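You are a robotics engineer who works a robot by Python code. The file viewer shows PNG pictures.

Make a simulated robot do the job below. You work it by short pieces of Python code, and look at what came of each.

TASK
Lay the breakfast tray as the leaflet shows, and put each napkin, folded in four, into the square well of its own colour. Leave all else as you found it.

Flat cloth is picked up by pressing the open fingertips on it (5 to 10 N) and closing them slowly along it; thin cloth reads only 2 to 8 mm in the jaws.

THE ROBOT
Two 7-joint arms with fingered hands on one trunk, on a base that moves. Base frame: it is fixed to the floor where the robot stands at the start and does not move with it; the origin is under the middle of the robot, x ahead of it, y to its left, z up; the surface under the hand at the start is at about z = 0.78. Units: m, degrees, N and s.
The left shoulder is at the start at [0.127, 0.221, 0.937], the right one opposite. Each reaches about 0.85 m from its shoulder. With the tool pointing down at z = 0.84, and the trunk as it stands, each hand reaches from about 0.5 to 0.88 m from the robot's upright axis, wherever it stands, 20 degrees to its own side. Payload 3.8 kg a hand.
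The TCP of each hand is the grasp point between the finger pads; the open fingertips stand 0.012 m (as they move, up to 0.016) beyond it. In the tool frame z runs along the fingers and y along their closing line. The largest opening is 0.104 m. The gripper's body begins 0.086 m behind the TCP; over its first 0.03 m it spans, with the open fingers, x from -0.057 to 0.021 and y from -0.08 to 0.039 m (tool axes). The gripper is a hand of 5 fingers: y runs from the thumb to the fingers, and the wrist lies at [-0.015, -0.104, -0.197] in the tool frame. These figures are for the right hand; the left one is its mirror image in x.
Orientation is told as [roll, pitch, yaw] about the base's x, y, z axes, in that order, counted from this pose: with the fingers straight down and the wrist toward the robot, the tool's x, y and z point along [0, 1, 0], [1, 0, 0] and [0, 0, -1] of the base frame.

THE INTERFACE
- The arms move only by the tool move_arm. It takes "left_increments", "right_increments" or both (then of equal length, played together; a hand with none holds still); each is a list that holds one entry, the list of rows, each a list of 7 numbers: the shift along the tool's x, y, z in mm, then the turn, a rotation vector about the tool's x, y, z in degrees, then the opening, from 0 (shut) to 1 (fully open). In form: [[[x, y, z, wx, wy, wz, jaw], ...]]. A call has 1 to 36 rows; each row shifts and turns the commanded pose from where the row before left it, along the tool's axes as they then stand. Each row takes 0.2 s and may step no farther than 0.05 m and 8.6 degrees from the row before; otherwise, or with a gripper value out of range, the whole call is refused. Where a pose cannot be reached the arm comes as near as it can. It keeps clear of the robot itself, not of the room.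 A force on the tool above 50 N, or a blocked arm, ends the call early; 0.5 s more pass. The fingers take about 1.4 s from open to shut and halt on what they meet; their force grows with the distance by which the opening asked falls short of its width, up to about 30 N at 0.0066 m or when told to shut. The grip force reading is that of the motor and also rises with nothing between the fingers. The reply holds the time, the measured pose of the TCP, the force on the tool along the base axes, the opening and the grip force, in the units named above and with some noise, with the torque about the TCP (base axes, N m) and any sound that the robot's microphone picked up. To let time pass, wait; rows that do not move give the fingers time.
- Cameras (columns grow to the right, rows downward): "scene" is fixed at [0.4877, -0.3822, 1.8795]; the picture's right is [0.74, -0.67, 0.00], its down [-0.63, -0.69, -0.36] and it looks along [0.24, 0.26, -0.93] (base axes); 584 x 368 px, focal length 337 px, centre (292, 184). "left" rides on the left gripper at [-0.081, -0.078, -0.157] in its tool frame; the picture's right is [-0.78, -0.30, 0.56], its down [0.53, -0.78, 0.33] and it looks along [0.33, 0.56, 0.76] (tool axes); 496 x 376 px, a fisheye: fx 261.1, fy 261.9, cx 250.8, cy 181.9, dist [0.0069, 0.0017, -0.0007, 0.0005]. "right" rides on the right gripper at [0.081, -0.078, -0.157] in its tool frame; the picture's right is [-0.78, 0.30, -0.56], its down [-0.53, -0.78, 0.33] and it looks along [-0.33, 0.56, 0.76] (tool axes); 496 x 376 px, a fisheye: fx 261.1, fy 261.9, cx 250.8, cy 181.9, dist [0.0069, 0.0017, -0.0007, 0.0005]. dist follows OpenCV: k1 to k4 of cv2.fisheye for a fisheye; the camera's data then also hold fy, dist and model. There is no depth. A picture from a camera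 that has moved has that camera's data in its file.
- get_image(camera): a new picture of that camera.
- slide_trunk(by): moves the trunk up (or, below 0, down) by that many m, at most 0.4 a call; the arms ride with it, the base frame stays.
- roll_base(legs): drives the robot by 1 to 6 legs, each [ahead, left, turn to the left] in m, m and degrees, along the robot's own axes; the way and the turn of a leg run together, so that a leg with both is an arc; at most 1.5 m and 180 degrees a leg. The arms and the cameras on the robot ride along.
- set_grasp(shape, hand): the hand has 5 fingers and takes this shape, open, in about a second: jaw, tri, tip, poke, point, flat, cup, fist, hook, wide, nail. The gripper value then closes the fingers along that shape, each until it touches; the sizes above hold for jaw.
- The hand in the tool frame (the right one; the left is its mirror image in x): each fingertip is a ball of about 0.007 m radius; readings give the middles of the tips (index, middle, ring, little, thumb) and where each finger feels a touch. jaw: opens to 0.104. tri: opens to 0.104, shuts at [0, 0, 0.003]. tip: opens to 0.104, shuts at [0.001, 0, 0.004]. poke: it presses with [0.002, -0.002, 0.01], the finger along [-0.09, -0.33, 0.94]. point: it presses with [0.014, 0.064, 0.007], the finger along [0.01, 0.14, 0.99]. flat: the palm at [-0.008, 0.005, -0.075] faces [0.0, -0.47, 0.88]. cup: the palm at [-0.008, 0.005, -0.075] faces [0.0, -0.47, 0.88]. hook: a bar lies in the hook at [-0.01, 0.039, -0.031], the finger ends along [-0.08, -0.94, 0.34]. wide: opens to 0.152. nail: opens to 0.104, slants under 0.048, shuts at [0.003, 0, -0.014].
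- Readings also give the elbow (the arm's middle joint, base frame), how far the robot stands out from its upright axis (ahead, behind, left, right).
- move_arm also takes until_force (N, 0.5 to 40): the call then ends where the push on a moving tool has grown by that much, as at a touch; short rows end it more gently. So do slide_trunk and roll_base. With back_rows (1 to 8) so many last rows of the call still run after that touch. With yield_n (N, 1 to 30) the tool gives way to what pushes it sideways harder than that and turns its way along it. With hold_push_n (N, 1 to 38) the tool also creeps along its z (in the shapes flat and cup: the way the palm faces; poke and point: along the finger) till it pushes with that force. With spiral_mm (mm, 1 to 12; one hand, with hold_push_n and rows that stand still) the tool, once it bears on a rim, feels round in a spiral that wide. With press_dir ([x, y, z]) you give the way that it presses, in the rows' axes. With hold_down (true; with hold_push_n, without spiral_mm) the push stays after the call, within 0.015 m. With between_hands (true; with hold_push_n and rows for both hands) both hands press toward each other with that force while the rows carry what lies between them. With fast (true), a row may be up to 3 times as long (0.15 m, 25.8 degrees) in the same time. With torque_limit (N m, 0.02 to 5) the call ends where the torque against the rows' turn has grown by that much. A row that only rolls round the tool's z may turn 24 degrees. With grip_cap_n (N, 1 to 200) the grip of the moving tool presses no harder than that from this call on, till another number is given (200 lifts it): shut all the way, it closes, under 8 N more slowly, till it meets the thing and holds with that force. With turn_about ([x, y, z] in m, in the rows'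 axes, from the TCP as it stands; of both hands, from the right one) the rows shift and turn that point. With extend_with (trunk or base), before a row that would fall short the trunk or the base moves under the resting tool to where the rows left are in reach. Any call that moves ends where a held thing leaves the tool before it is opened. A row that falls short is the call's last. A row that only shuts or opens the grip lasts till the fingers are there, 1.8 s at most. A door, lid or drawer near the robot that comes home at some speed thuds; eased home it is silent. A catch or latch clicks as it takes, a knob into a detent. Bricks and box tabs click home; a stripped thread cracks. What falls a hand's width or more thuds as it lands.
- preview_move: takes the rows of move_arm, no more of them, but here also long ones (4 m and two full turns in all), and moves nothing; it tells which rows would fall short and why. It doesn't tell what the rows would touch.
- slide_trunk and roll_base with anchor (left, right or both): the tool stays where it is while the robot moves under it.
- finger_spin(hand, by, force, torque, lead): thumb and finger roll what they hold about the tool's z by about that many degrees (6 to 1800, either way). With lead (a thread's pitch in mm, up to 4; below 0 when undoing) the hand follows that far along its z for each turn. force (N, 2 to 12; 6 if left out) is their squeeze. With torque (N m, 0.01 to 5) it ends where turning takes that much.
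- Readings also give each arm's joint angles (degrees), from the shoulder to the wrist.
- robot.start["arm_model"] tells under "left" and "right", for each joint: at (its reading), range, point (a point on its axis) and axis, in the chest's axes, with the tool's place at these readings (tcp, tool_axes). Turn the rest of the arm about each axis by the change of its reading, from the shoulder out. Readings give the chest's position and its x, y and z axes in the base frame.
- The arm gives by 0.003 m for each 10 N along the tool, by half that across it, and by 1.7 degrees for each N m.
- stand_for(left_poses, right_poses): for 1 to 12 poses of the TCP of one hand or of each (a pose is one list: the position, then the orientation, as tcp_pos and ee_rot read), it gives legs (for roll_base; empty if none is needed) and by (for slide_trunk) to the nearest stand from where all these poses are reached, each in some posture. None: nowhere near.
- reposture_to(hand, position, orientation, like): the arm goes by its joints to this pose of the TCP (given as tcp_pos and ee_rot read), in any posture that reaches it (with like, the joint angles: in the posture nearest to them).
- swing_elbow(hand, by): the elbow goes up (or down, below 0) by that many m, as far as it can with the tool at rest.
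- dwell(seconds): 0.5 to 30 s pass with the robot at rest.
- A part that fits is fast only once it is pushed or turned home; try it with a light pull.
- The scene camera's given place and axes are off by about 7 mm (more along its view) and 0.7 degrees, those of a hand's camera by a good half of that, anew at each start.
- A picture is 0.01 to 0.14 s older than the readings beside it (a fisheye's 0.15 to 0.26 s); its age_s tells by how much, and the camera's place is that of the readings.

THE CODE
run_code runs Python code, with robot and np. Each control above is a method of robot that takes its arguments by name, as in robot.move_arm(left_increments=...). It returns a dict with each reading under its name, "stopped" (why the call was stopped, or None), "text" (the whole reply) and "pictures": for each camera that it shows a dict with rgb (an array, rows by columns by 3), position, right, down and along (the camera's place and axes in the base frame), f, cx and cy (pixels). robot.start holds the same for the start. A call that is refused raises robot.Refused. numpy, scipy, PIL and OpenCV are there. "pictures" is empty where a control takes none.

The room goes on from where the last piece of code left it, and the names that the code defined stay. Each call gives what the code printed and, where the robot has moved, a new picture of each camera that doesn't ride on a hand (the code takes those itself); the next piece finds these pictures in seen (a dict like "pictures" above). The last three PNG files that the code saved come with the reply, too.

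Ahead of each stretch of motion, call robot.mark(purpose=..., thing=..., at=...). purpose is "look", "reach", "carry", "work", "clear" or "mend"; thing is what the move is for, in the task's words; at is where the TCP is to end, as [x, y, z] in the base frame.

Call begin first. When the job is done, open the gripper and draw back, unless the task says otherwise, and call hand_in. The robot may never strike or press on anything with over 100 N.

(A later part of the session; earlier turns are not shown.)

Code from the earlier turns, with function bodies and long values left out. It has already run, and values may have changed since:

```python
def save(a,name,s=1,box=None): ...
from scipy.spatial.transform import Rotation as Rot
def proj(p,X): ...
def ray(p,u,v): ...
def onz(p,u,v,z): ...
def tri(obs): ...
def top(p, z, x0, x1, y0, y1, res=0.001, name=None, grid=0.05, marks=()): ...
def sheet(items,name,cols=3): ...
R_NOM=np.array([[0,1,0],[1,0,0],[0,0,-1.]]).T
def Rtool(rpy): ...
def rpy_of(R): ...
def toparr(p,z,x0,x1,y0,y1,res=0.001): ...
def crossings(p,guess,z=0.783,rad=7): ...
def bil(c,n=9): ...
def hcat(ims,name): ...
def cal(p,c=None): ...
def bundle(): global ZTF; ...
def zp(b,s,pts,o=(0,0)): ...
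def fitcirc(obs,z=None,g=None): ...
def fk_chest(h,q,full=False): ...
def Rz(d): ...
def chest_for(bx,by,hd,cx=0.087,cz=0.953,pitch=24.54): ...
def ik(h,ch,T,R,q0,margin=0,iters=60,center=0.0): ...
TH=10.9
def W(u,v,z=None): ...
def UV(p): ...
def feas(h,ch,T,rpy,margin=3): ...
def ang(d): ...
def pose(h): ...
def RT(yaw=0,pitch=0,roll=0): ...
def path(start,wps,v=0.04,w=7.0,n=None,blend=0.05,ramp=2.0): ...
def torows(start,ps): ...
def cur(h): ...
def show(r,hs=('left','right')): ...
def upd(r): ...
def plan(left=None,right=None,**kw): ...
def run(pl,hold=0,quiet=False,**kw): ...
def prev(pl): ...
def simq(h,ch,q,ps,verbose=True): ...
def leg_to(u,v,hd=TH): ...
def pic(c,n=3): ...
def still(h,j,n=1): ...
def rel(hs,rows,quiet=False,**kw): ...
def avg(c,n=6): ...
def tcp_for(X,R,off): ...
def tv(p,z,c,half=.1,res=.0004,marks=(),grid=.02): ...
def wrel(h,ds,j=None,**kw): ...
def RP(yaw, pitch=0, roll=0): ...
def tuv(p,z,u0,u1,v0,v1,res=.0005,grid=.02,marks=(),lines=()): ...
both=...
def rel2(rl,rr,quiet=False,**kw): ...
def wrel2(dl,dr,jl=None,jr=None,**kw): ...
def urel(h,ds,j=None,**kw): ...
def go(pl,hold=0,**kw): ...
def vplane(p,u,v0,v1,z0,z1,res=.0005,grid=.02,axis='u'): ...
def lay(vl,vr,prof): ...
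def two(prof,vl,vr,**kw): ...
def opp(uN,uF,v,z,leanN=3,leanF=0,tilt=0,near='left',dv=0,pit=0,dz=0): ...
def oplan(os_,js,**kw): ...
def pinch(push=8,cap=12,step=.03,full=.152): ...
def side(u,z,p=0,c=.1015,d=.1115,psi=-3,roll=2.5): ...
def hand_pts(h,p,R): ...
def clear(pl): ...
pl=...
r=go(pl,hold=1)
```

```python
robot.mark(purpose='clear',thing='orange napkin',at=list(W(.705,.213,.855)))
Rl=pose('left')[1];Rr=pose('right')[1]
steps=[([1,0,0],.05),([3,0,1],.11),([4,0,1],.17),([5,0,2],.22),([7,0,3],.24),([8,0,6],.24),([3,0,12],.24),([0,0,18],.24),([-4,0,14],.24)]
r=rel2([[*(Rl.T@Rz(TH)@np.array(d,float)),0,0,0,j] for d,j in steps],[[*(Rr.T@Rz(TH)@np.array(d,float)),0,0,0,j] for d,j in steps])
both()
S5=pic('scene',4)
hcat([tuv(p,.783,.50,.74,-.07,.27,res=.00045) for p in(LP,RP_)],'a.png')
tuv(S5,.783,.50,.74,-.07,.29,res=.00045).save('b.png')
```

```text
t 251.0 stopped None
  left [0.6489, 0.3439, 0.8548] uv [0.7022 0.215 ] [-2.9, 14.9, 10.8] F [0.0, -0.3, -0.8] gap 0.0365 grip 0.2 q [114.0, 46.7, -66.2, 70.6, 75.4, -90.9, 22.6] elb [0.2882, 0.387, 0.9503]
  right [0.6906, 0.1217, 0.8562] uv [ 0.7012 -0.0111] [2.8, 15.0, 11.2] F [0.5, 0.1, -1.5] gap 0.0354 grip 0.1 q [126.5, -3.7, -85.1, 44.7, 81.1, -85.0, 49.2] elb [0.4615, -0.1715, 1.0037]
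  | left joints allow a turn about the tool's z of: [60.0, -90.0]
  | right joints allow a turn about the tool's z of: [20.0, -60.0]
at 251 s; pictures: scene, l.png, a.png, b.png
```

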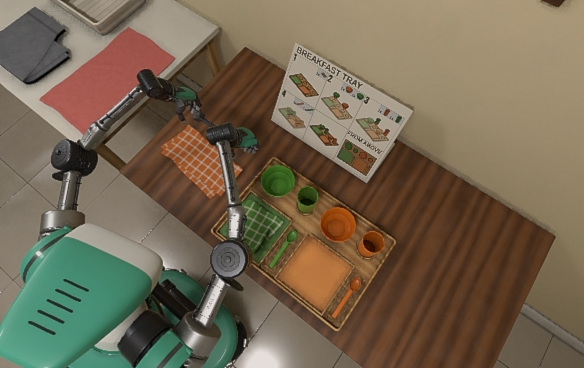

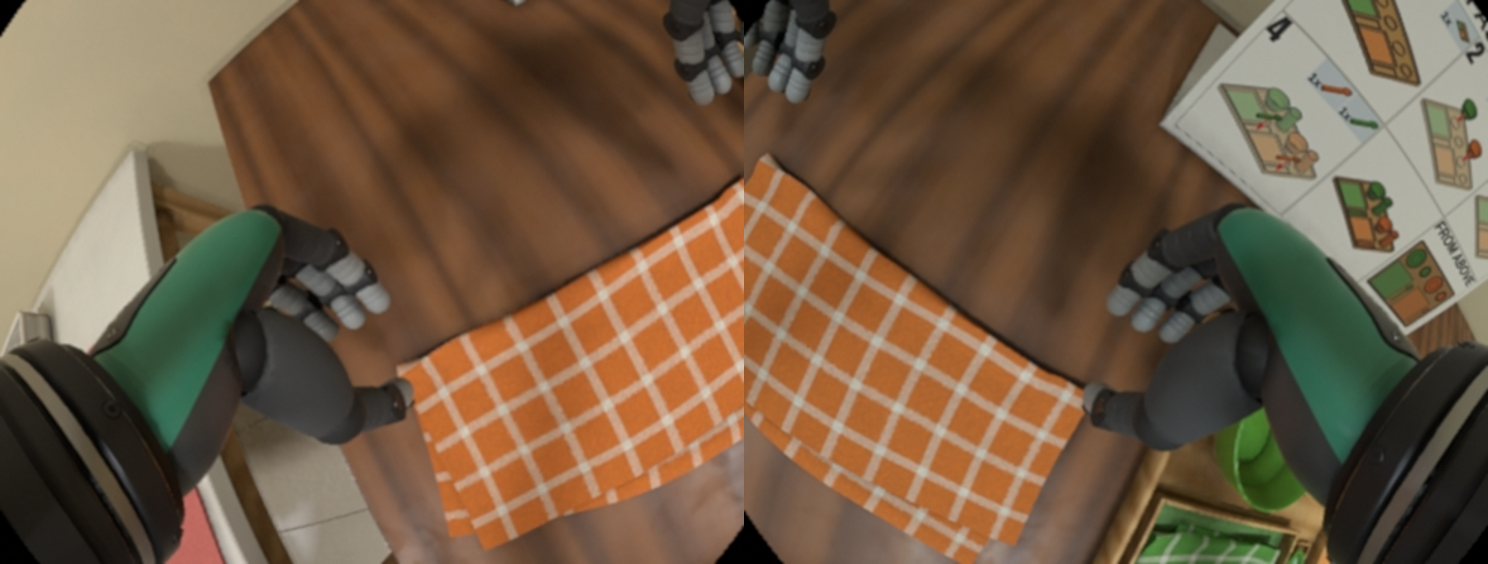

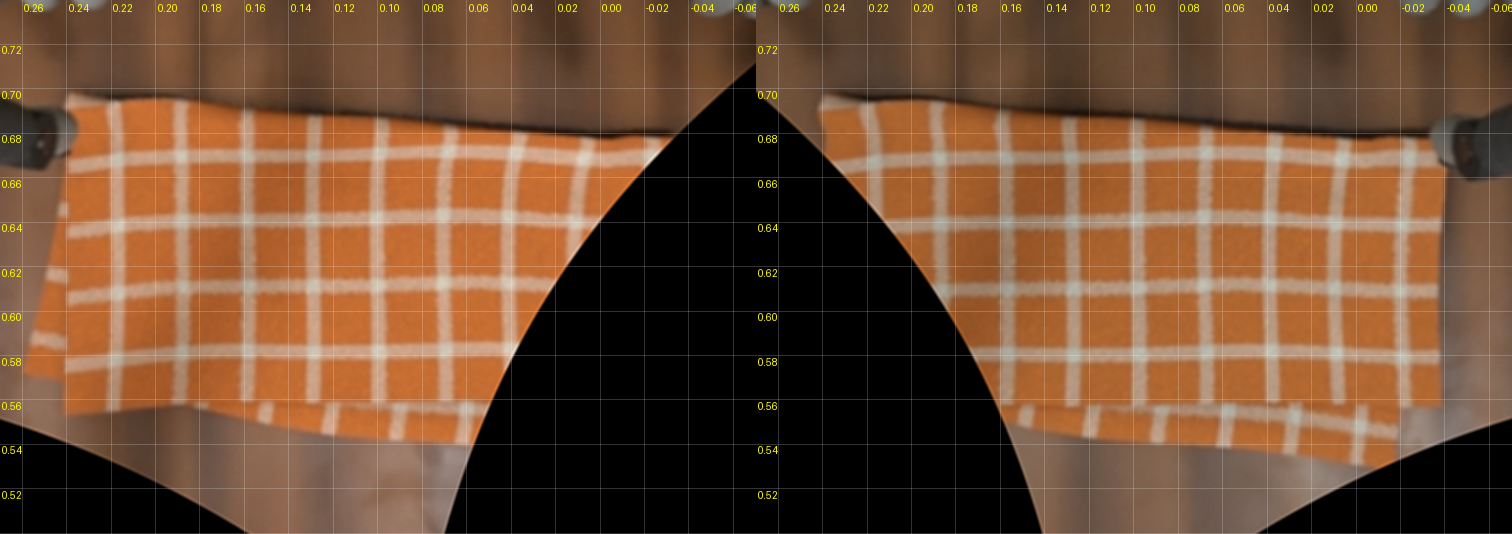

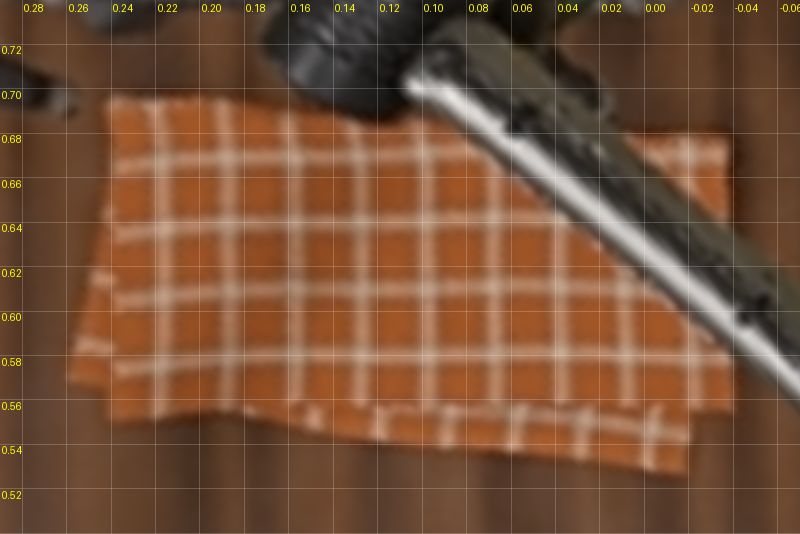

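```python
robot.mark(purpose='mend',thing='orange napkin',at=list(W(.54,-.035,.796)))
Rm=RP(0,-10,6); tipo=np.array([.0056,.025,.004])
def tcp_tip(u,v,zb): return W(u,v,zb+.0075)-Rm@tipo
pl=plan(right=[(tcp_tip(.575,-.031,.825),Rm,.24),(tcp_tip(.567,-.0315,.81),Rm,.24),(tcp_tip(.567,-.0315,.786),Rm,.24)],v=.025,blend=.015)
r=go(pl,hold=1)
T,R=pose('right'); print([np.round([*UV(T+R@t),(T+R@t)[2]],4) for t in r['right_fingertips']])
both()
tuv(RP_,.782,.50,.62,-.07,.05,res=.00016,grid=.01,marks=[UV(T+R@r['right_fingertips'][0])]).save('a.png')
```

```text
t 253.3 stopped None
  right [0.538, 0.0677, 0.8039] uv [ 0.5411 -0.0353] [-6.1, 10.3, 10.9] F [-0.5, 0.5, 0.2] gap 0.0354 grip 0.0 q [128.9, 15.0, -90.7, 100.6, 77.0, -93.1, 81.9] elb [0.4739, -0.2712, 1.0057]
  | right joints allow a turn about the tool's z of: [90.0, -150.0]
[array([ 0.5651, -0.03  ,  0.7948]), array([ 0.5657, -0.0461,  0.7961]), array([ 0.5668, -0.0634,  0.8022]), array([ 0.5706, -0.0765,  0.8158]), array([ 0.5147, -0.0352,  0.8057])]
at 253 s; pictures: scene, l.png, a.png
```

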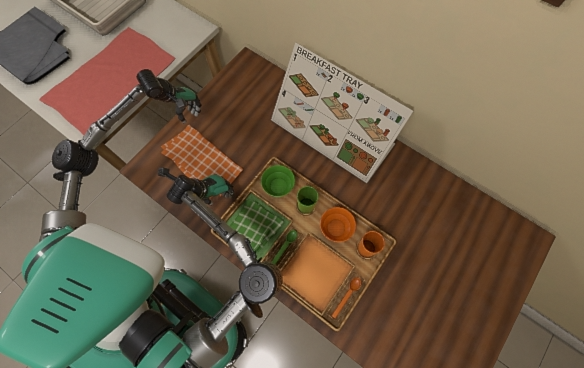

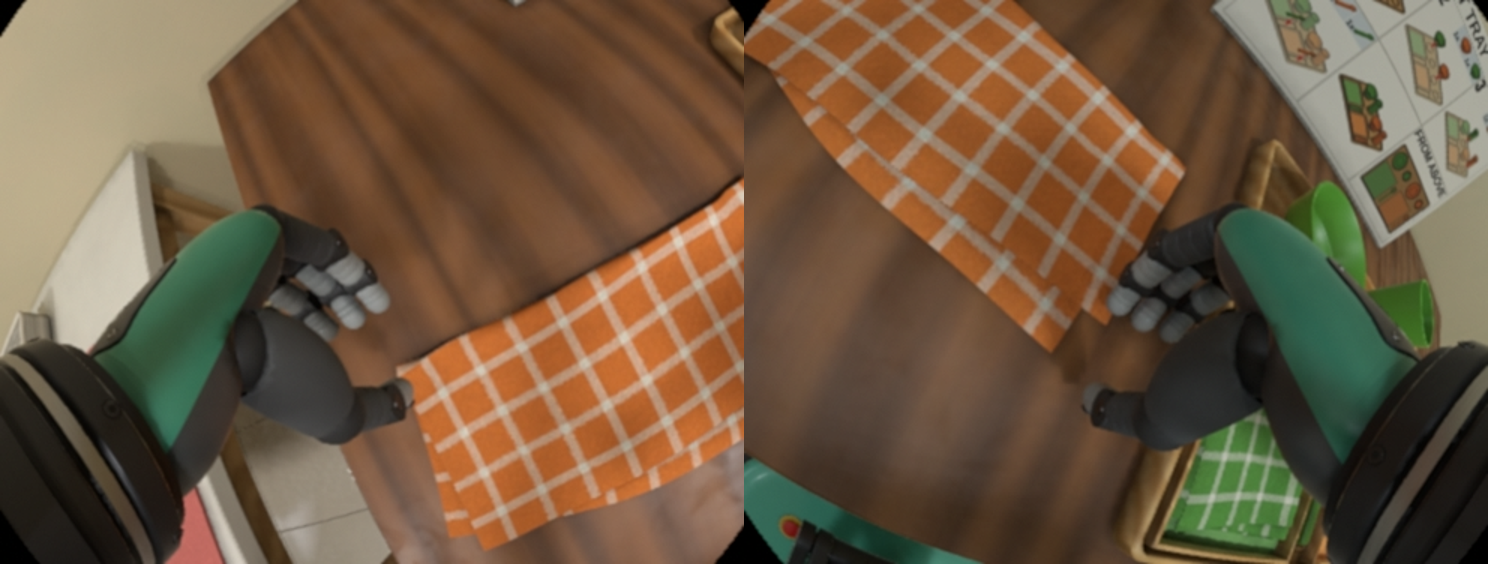

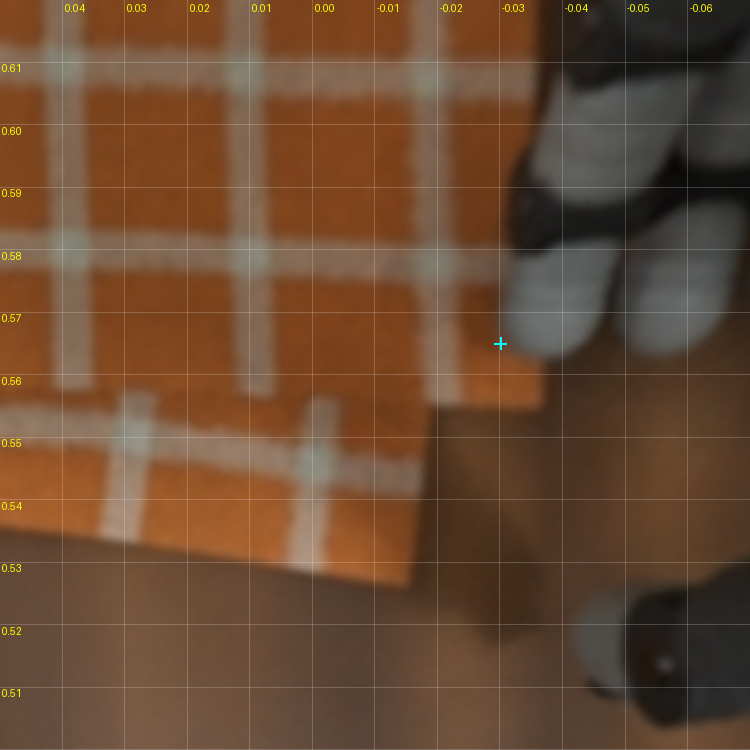

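```python
r=urel('right',[[0,0,-2.5]]*5,until_force=3)
r=urel('right',[[0,0,0]]+[[-3.25,1.1,0]]*8,hold_push_n=3.5)
both()
hcat([tuv(p,.783,.50,.74,-.07,.27,res=.00045) for p in(LP,RP_)],'a.png')
```

```text
t 254.8 stopped stopped in row 5 (right hand): the force on the tool changed by as much as was asked; the commanded pose now lies on the row's line, as far along as the tool got
  right [0.5384, 0.0666, 0.7972] uv [ 0.5413 -0.0364] [-6.0, 10.2, 10.9] F [-0.3, 0.1, 1.0] gap 0.0354 grip 0.0 q [128.3, 15.0, -91.0, 100.8, 76.2, -92.7, 82.2] elb [0.4746, -0.2707, 1.0041]
  | right joints allow a turn about the tool's z of: [90.0, -160.0]
  | stopped in row 5 (right hand): the force on the tool changed by as much as was asked; the commanded pose now lies on the row's line, as far along as the tool got
t 257.1 stopped None
  right [0.5122, 0.0723, 0.7976] uv [ 0.5166 -0.0259] [-6.0, 10.2, 10.9] F [-0.7, 1.0, 0.7] gap 0.0365 grip 0.0 q [128.3, 13.9, -90.0, 104.4, 76.7, -94.7, 86.7] elb [0.4752, -0.2628, 1.0046]
  | right joints allow a turn about the tool's z of: [90.0, -170.0]
at 257 s; pictures: scene, l.png, a.png
```

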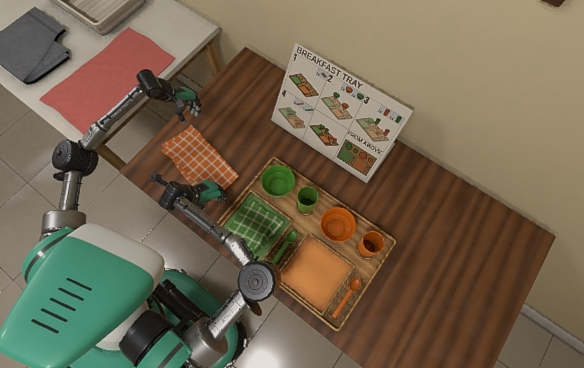

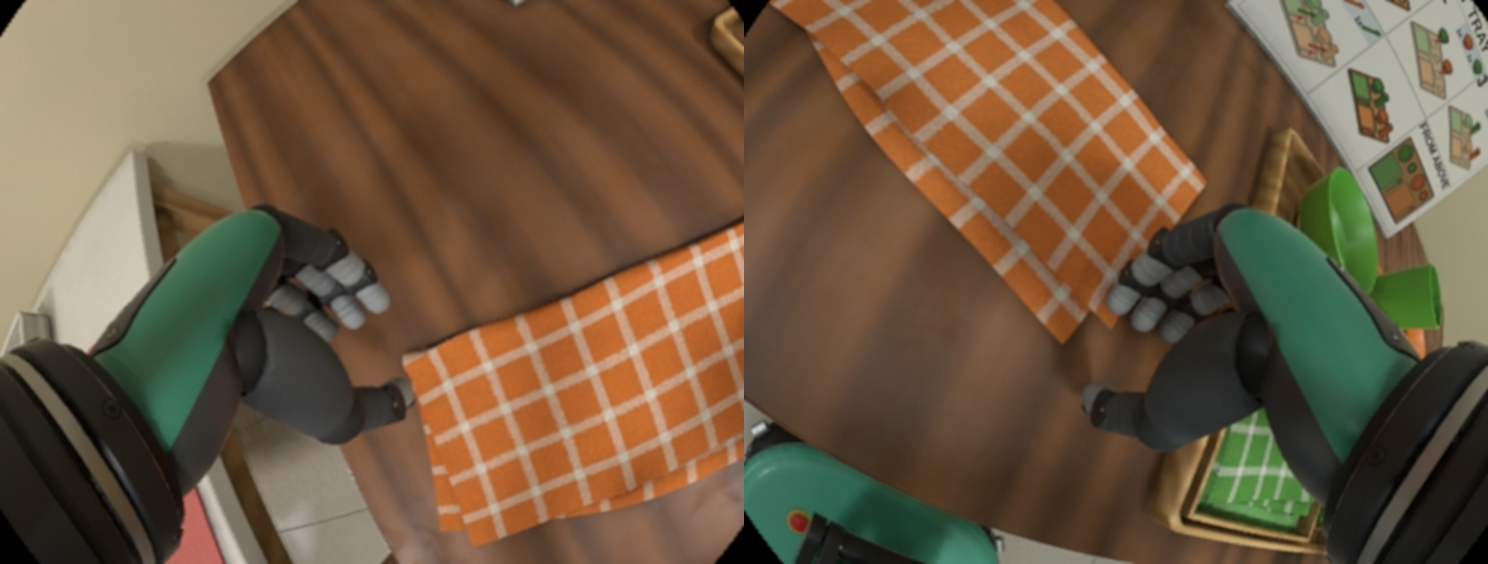

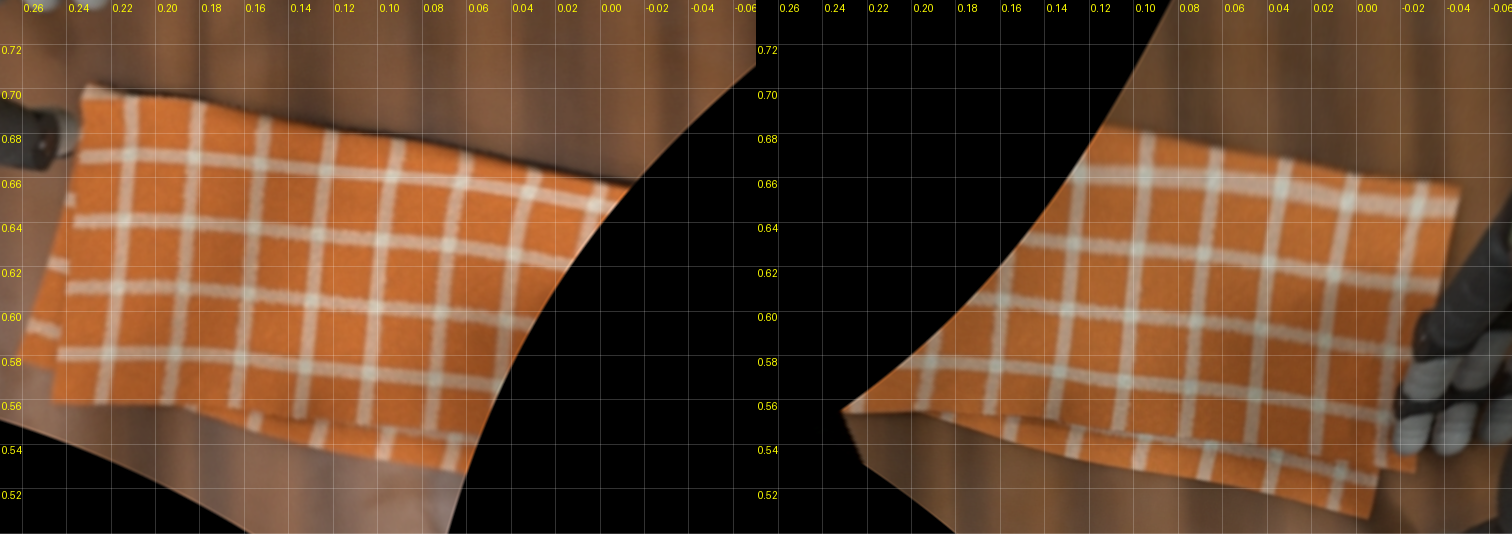

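```python
Rt=RP(0,8,3); tho=np.array([0,-.026,.003])
def tcp_th(u,v,zb): return W(u,v,zb+.0085)-Rt@tho
T,R=pose('right')
pl=plan(left=[(tcp_th(.58,.238,.83),Rt,.24),(tcp_th(.5645,.240,.805),Rt,.24),(tcp_th(.5645,.240,.785),Rt,.24)],right=[(T+[0,0,.012],Rm,.24),(tcp_tip(.516,.003,.795),Rm,.24),(tcp_tip(.516,.003,.785),Rm,.24)],v=.022,blend=.008)
print(min(clear(pl)))
r=go(pl,hold=1)
both()
tl=UV(pose('left')[0]+pose('left')[1]@r['left_fingertips'][4]); tr=UV(pose('right')[0]+pose('right')[1]@r['right_fingertips'][0]); print(tl,tr)
hcat([tuv(LP,.782,.52,.64,.17,.29,res=.00016,grid=.01,marks=[tl]),tuv(RP_,.782,.47,.59,-.05,.07,res=.00016,grid=.01,marks=[tr])],'a.png')
```

```text
0.036
t 259.2 stopped None
  left [0.5336, 0.3474, 0.8013] uv [0.5897 0.2402] [-2.7, -8.0, 11.0] F [-0.4, -1.1, -0.1] gap 0.0363 grip 0.0 q [95.2, 89.3, -62.3, 123.9, 68.4, -59.3, 41.8] elb [0.0917, 0.4527, 0.94]
  right [0.4836, 0.0902, 0.8] uv [ 0.4919 -0.0029] [-6.0, 10.2, 10.9] F [0.8, -0.6, 0.0] gap 0.0365 grip 0.1 q [128.5, 9.5, -88.7, 104.3, 77.7, -97.0, 90.6] elb [0.4749, -0.2416, 1.0117]
  | left joints allow a turn about the tool's z of: [200.0, -150.0]
  | right joints allow a turn about the tool's z of: [80.0, -170.0]
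[0.56460311 0.23975582] [0.51569964 0.00095309]
at 259 s; pictures: scene, l.png, a.png
```

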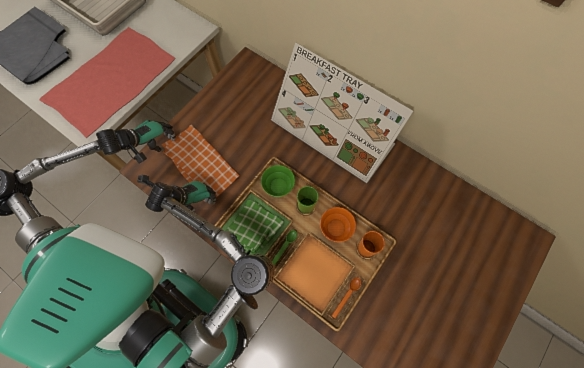

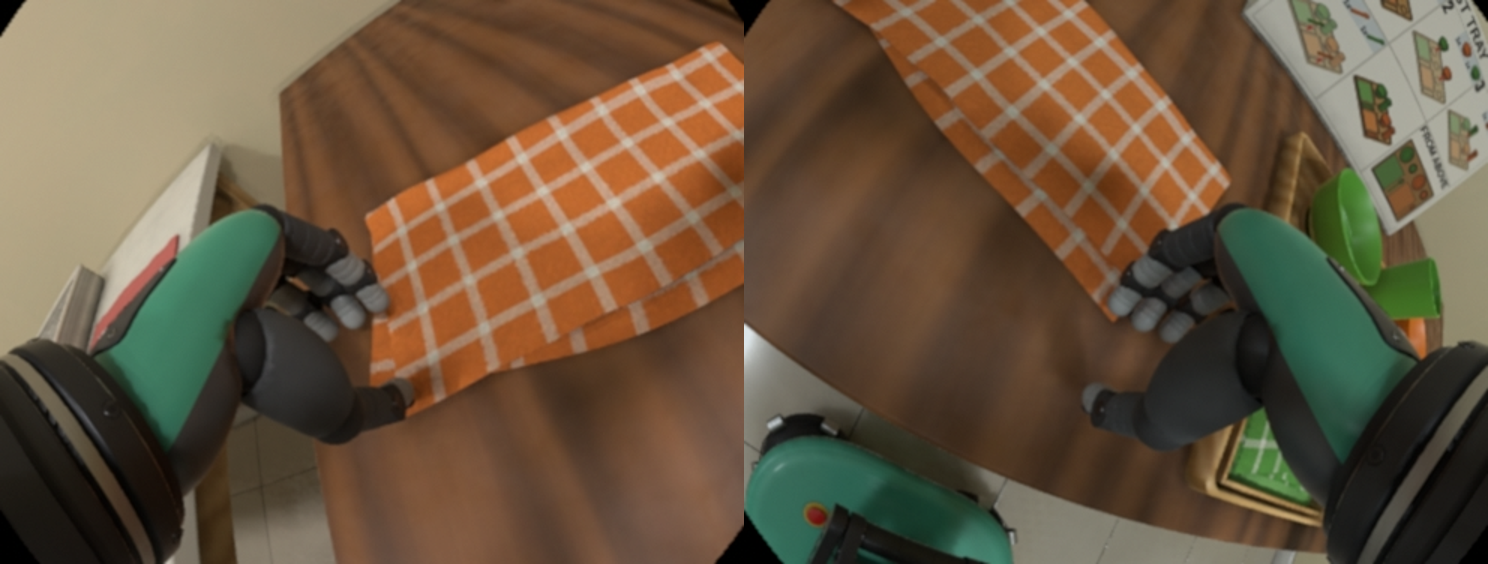

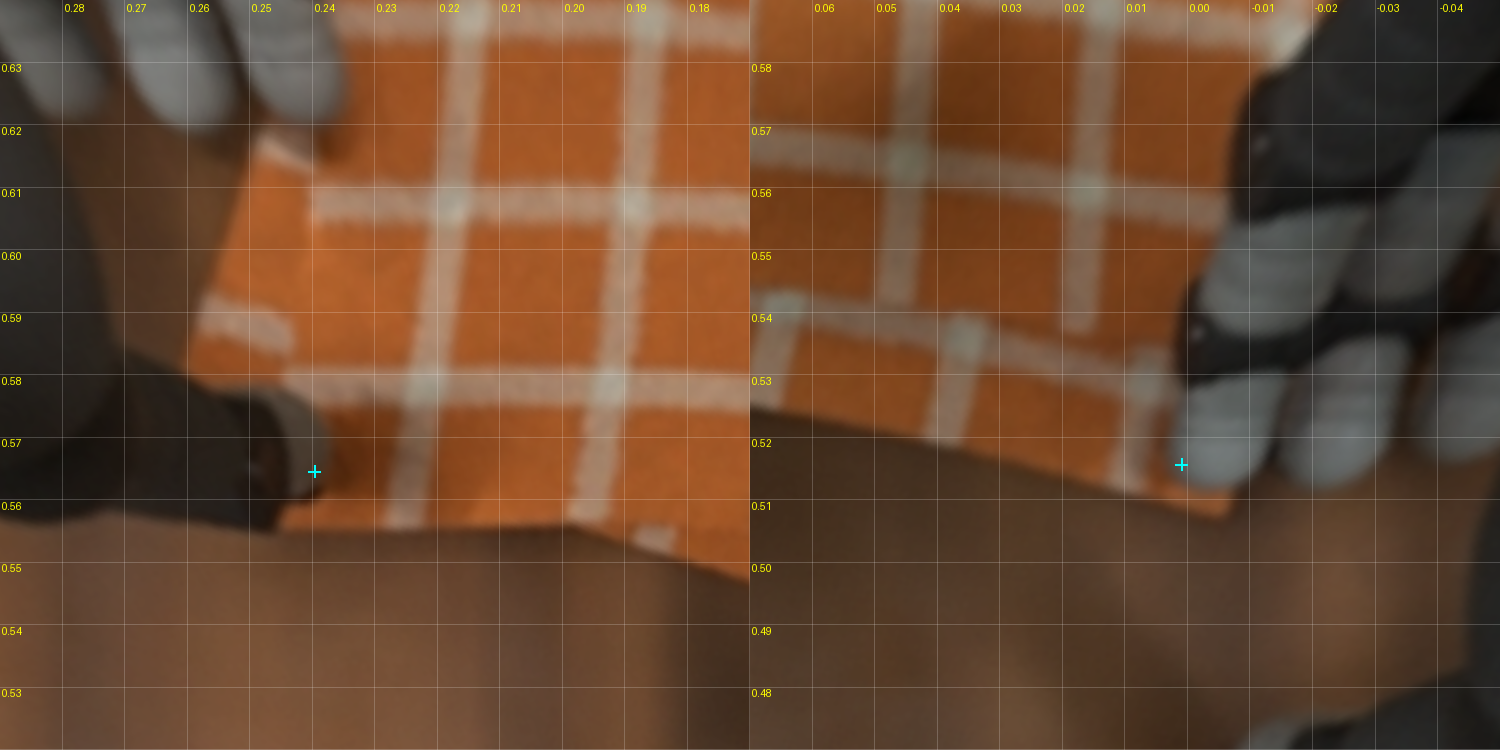

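```python
r=wrel2([[-1.3,0,-2]]*2+[[0,0,0]]*3,[[0,.5,-1]]*2+[[0,0,0]]*3,hold_push_n=4)
r=wrel2([[0,0,0]]+[[0,1.3,0]]*8,[[0,0,0]]+[[0,-1.3,0]]*8,hold_push_n=4)
both()
hcat([tuv(p,.783,.48,.74,-.07,.29,res=.00048) for p in(LP,RP_)],'a.png')
```

```text
t 260.5 stopped None
  left [0.5303, 0.3469, 0.7954] uv [0.5863 0.2404] [-2.7, -8.1, 11.0] F [0.0, 0.7, 3.9] gap 0.0356 grip 0.1 q [94.5, 89.8, -62.7, 124.3, 67.8, -58.4, 42.2] elb [0.0855, 0.4543, 0.9403]
  right [0.482, 0.0898, 0.7967] uv [ 0.4903 -0.003 ] [-5.8, 9.6, 10.7] F [0.7, -1.5, 6.3] gap 0.036 grip 0.1 q [128.1, 9.5, -89.1, 104.9, 76.8, -96.6, 91.3] elb [0.4734, -0.2394, 1.0042]
  | left_touch: [-, -, -, -, [-0.0026, -0.0274, 0.0117]]
  | right_touch: [[0.01, 0.0259, 0.0114], -, -, -, -]
  | left joints allow a turn about the tool's z of: [200.0, -140.0]
  | right joints allow a turn about the tool's z of: [90.0, -170.0]
t 262.8 stopped None
  left [0.5283, 0.3553, 0.7971] uv [0.586 0.249] [-2.9, -7.9, 11.0] F [-0.1, -1.6, 5.6] gap 0.0358 grip 0.1 q [94.2, 91.0, -62.5, 123.6, 69.2, -57.4, 40.5] elb [0.0818, 0.4525, 0.9398]
  right [0.4841, 0.0807, 0.7972] uv [ 0.4906 -0.0123] [-5.7, 9.9, 10.8] F [1.1, 0.5, 2.3] gap 0.0367 grip 0.1 q [128.0, 11.4, -88.9, 106.6, 76.9, -96.8, 91.0] elb [0.4719, -0.2501, 1.002]
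  | left_touch: [-, -, -, -, [-0.0043, -0.0309, 0.013]]
  | right_touch: [[0.0093, 0.0268, 0.0116], -, -, -, -]
  | left joints allow a turn about the tool's z of: [200.0, -140.0]
  | right joints allow a turn about the tool's z of: [90.0, -180.0]
at 263 s; pictures: scene, l.png, a.png
```

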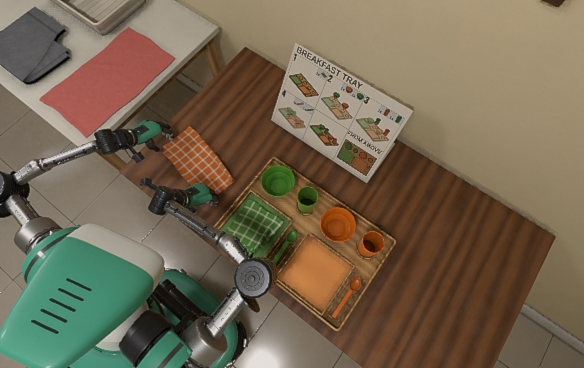

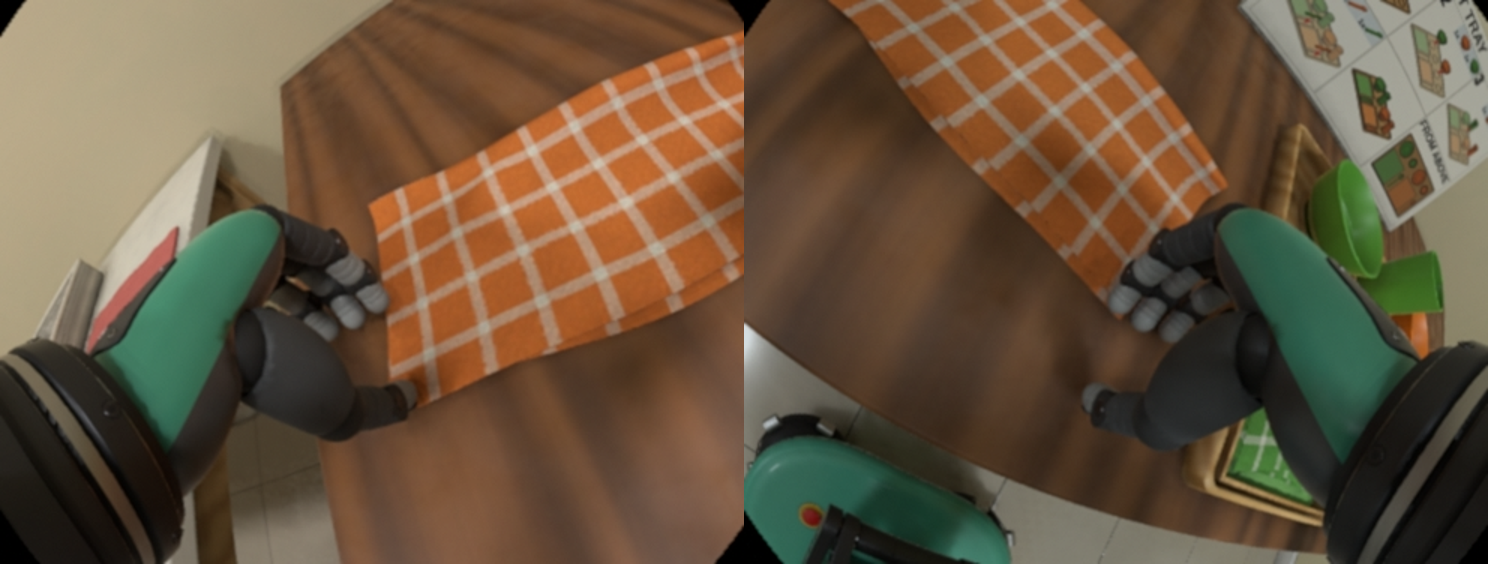

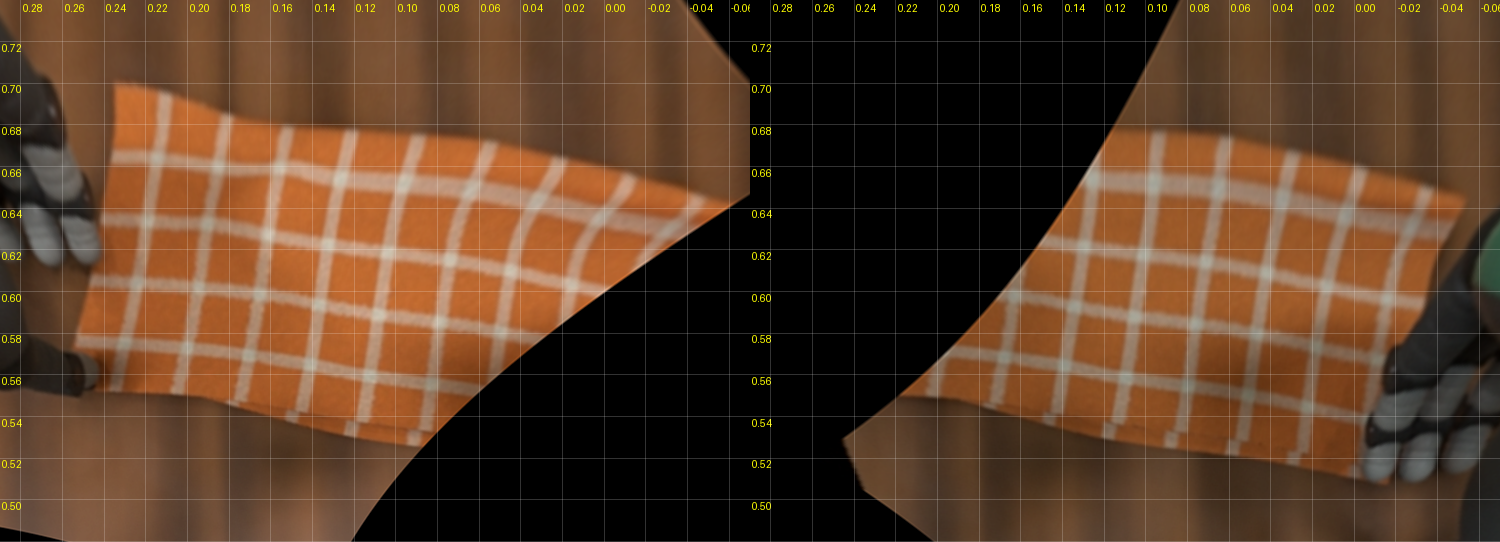

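```python
def opp2(cu,cv,z,psi=0,d=.05,leanN=2,leanF=0,tilt=0,near='right',pit=.8):
    o={}; e=Rz(psi)@[1,0,0]
    for h,yaw in(('left',-90),('right',90)):
        n=h==near; ln=leanN if n else leanF; s=-d if n else d
        R=Rz(TH+psi)@Rot.from_euler('x',-tilt,degrees=True).as_matrix()@Rot.from_euler('y',-ln,degrees=True).as_matrix()@Rz(yaw)@Rot.from_euler('y',-pit,degrees=True).as_matrix()@R_NOM
        o[h]=(W(cu+s*e[0],cv+s*e[1],z),R)
    return o
robot.mark(purpose='reach',thing='orange napkin',at=list(W(.55,.117,.795)))
o=opp2(.60,.107,.835,-10.5,.0505)
TL,RLc=pose('left');TR,RRc=pose('right')
pl=plan(left=[(TL+[0,0,.045],None,.26),(W(.65,.21,.85),RP(-75),.33),(*o['left'],.33)],right=[(TR+[0,0,.045],None,.26),(W(.52,.02,.85),RP(60),.33),(*o['right'],.33)],v=.03,blend=.025)
print(np.round(clear(pl),3))
if min(clear(pl))>.008:
    r=go(pl,hold=1)
    both()
    S6=pic('scene',3)
    mk=[UV(pose('left')[0]),UV(pose('right')[0])]
    hcat([tuv(p,.783,.48,.74,-.07,.29,res=.00048,marks=mk) for p in(LP,RP_)],'a.png')
    tuv(S6,.783,.48,.74,-.07,.29,res=.00048,marks=mk).save('b.png')
```

```text
[0.052 0.052 0.067 0.083 0.102 0.121 0.142 0.162 0.154 0.146 0.136 0.123
 0.105 0.074 0.033 0.017 0.025 0.025]
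t 267.0 stopped None
  left [0.6196, 0.2205, 0.8322] uv [0.6501 0.0994] [0.2, -0.8, -89.8] F [0.4, -0.4, -0.6] gap 0.0488 grip 0.0 q [106.9, 37.6, -58.7, 64.4, 109.6, -99.6, -68.2] elb [0.3236, 0.3606, 0.9192]
  right [0.5191, 0.2178, 0.8331] uv [0.5509 0.1157] [-2.2, -0.5, 90.8] F [0.5, -0.6, 0.2] gap 0.0478 grip 0.1 q [116.0, 2.4, -76.3, 78.0, 89.8, -66.2, -5.4] elb [0.475, -0.2045, 0.9514]
  | left joints allow a turn about the tool's z of: [30.0, -100.0]
  | right joints allow a turn about the tool's z of: [110.0, -50.0]
at 267 s; pictures: scene, l.png, a.png, b.png
```

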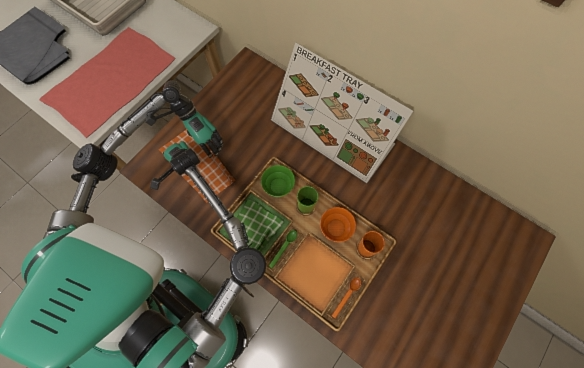

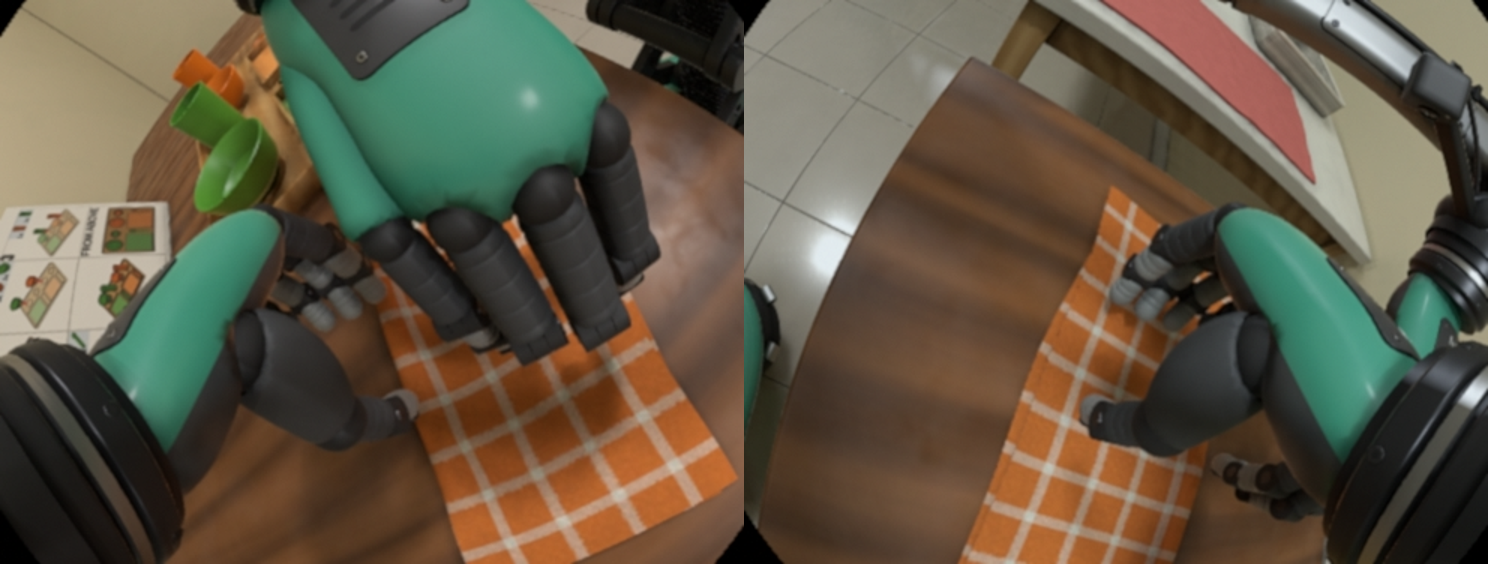

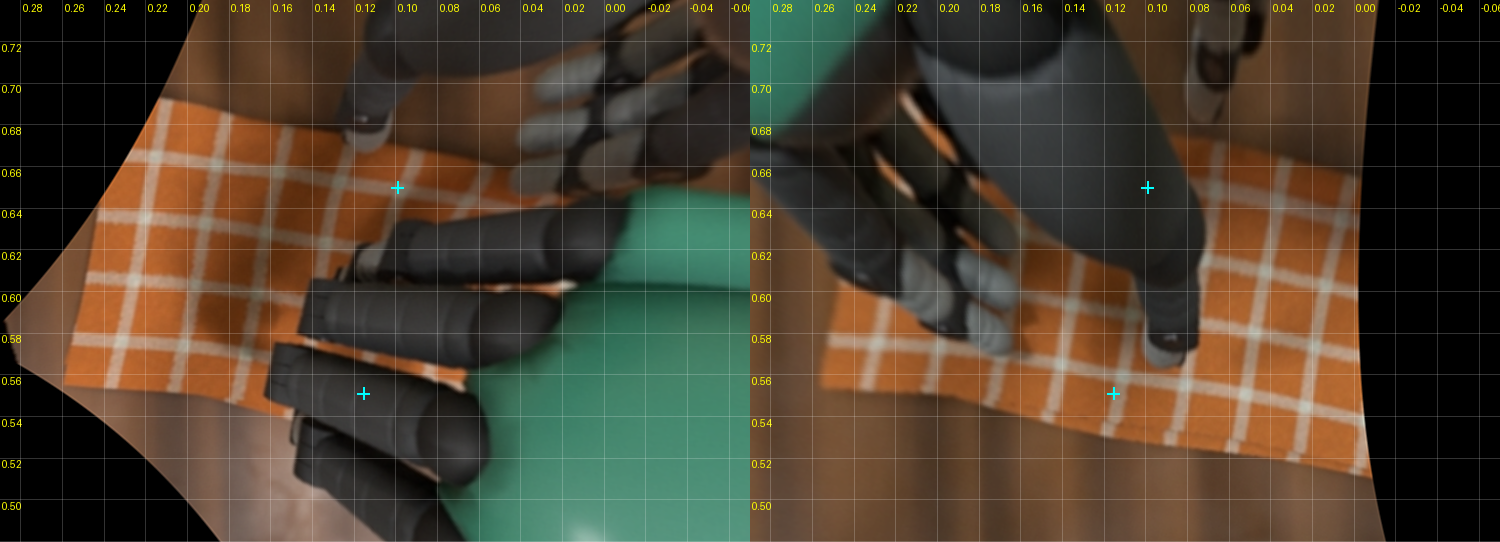

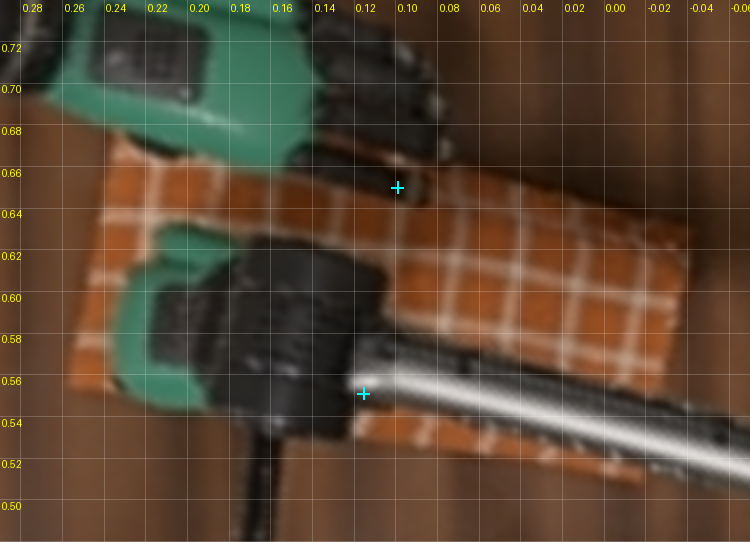

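```python
r=go(oplan([opp2(.5995,.1075,.799,-10,.05)],[.33],v=.012),quiet=True)
robot.mark(purpose='work',thing='orange napkin',at=list(W(.55,.117,.794)))
r=pinch()
if not r['stopped']:
    d=[[0,0,4],[0,0,7],[-2,0,10],[-3,0,11],[-3,0,11],[-2,0,8]]
    r=wrel2(d,d); print(r['left_fingertips'],r['right_fingertips'])
both()
save(RP_['rgb'],'a.png',5,(96,100,336,376))
```

```text
t 269.8 stopped None
  left [0.6182, 0.2185, 0.7923] uv [0.6484 0.0977] [0.3, -0.4, -88.7] F [0.5, -0.8, 9.4] gap 0.0497 grip 0.0 q [103.3, 39.9, -60.9, 68.0, 109.4, -94.5, -69.0] elb [0.315, 0.367, 0.9025]
  right [0.5182, 0.2178, 0.7929] uv [0.55   0.1159] [-1.9, -0.8, 90.7] F [0.7, 0.6, 9.9] gap 0.0483 grip 0.0 q [113.0, 3.4, -79.5, 79.8, 87.9, -62.2, -5.0] elb [0.4778, -0.2085, 0.931]
  | left joints allow a turn about the tool's z of: [40.0, -100.0]
  | right joints allow a turn about the tool's z of: [110.0, -60.0]
t 274.9 stopped None
  left [0.6182, 0.2165, 0.7927] uv [0.648  0.0957] [0.4, -1.2, -88.7] F [1.4, -1.3, 8.7] gap 0.0093 grip 11.4 q [102.9, 40.0, -60.5, 68.0, 109.8, -94.3, -69.1] elb [0.3135, 0.3685, 0.9011]
  right [0.5178, 0.2187, 0.7921] uv [0.5498 0.1168] [-1.8, -1.5, 90.5] F [1.3, 1.1, 9.5] gap 0.0097 grip 12.0 q [112.5, 3.8, -79.3, 80.3, 87.5, -61.6, -4.8] elb [0.4786, -0.2142, 0.9301]
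  | left joints allow a turn about the tool's z of: [40.0, -100.0]
  | right joints allow a turn about the tool's z of: [110.0, -60.0]
[[-0.0055, 0.0103, 0.003], [0.0111, 0.0113, 0.0032], [0.0285, 0.009, 0.0006], [0.0428, 0.0111, -0.0123], [-0.0009, -0.0033, 0.0001]] [[0.0061, 0.012, 0.0033], [-0.011, 0.0102, 0.003], [-0.0282, 0.0081, 0.0001], [-0.0427, 0.0098, -0.0114], [0.0007, -0.0032, 0.0]]
t 276.9 stopped None
  left [0.6087, 0.2164, 0.8365] uv [0.6386 0.0974] [0.1, -0.8, -88.7] F [-0.4, 0.6, -0.4] gap 0.0073 grip 12.4 q [106.5, 40.0, -58.3, 69.4, 110.6, -98.5, -64.8] elb [0.3144, 0.3687, 0.9175]
  right [0.5078, 0.216, 0.8368] uv [0.5395 0.1161] [-1.6, -0.8, 90.6] F [-0.6, -0.4, -0.5] gap 0.0048 grip 12.1 q [116.3, 3.1, -75.7, 80.6, 89.5, -66.5, -3.1] elb [0.4768, -0.2072, 0.9536]
  | left joints allow a turn about the tool's z of: [40.0, -100.0]
  | right joints allow a turn about the tool's z of: [110.0, -60.0]
[[-0.0068, 0.0119, 0.0049], [0.0106, 0.0101, 0.0032], [0.0271, 0.0069, 0.0], [0.0423, 0.0095, -0.0128], [-0.0009, -0.0021, 0.0004]] [[0.0058, 0.0111, 0.0037], [-0.011, 0.0081, 0.0032], [-0.0271, 0.005, -0.0001], [-0.0423, 0.0069, -0.0122], [0.0007, -0.0032, 0.0006]]
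at 277 s; pictures: scene, l.png, a.png
```

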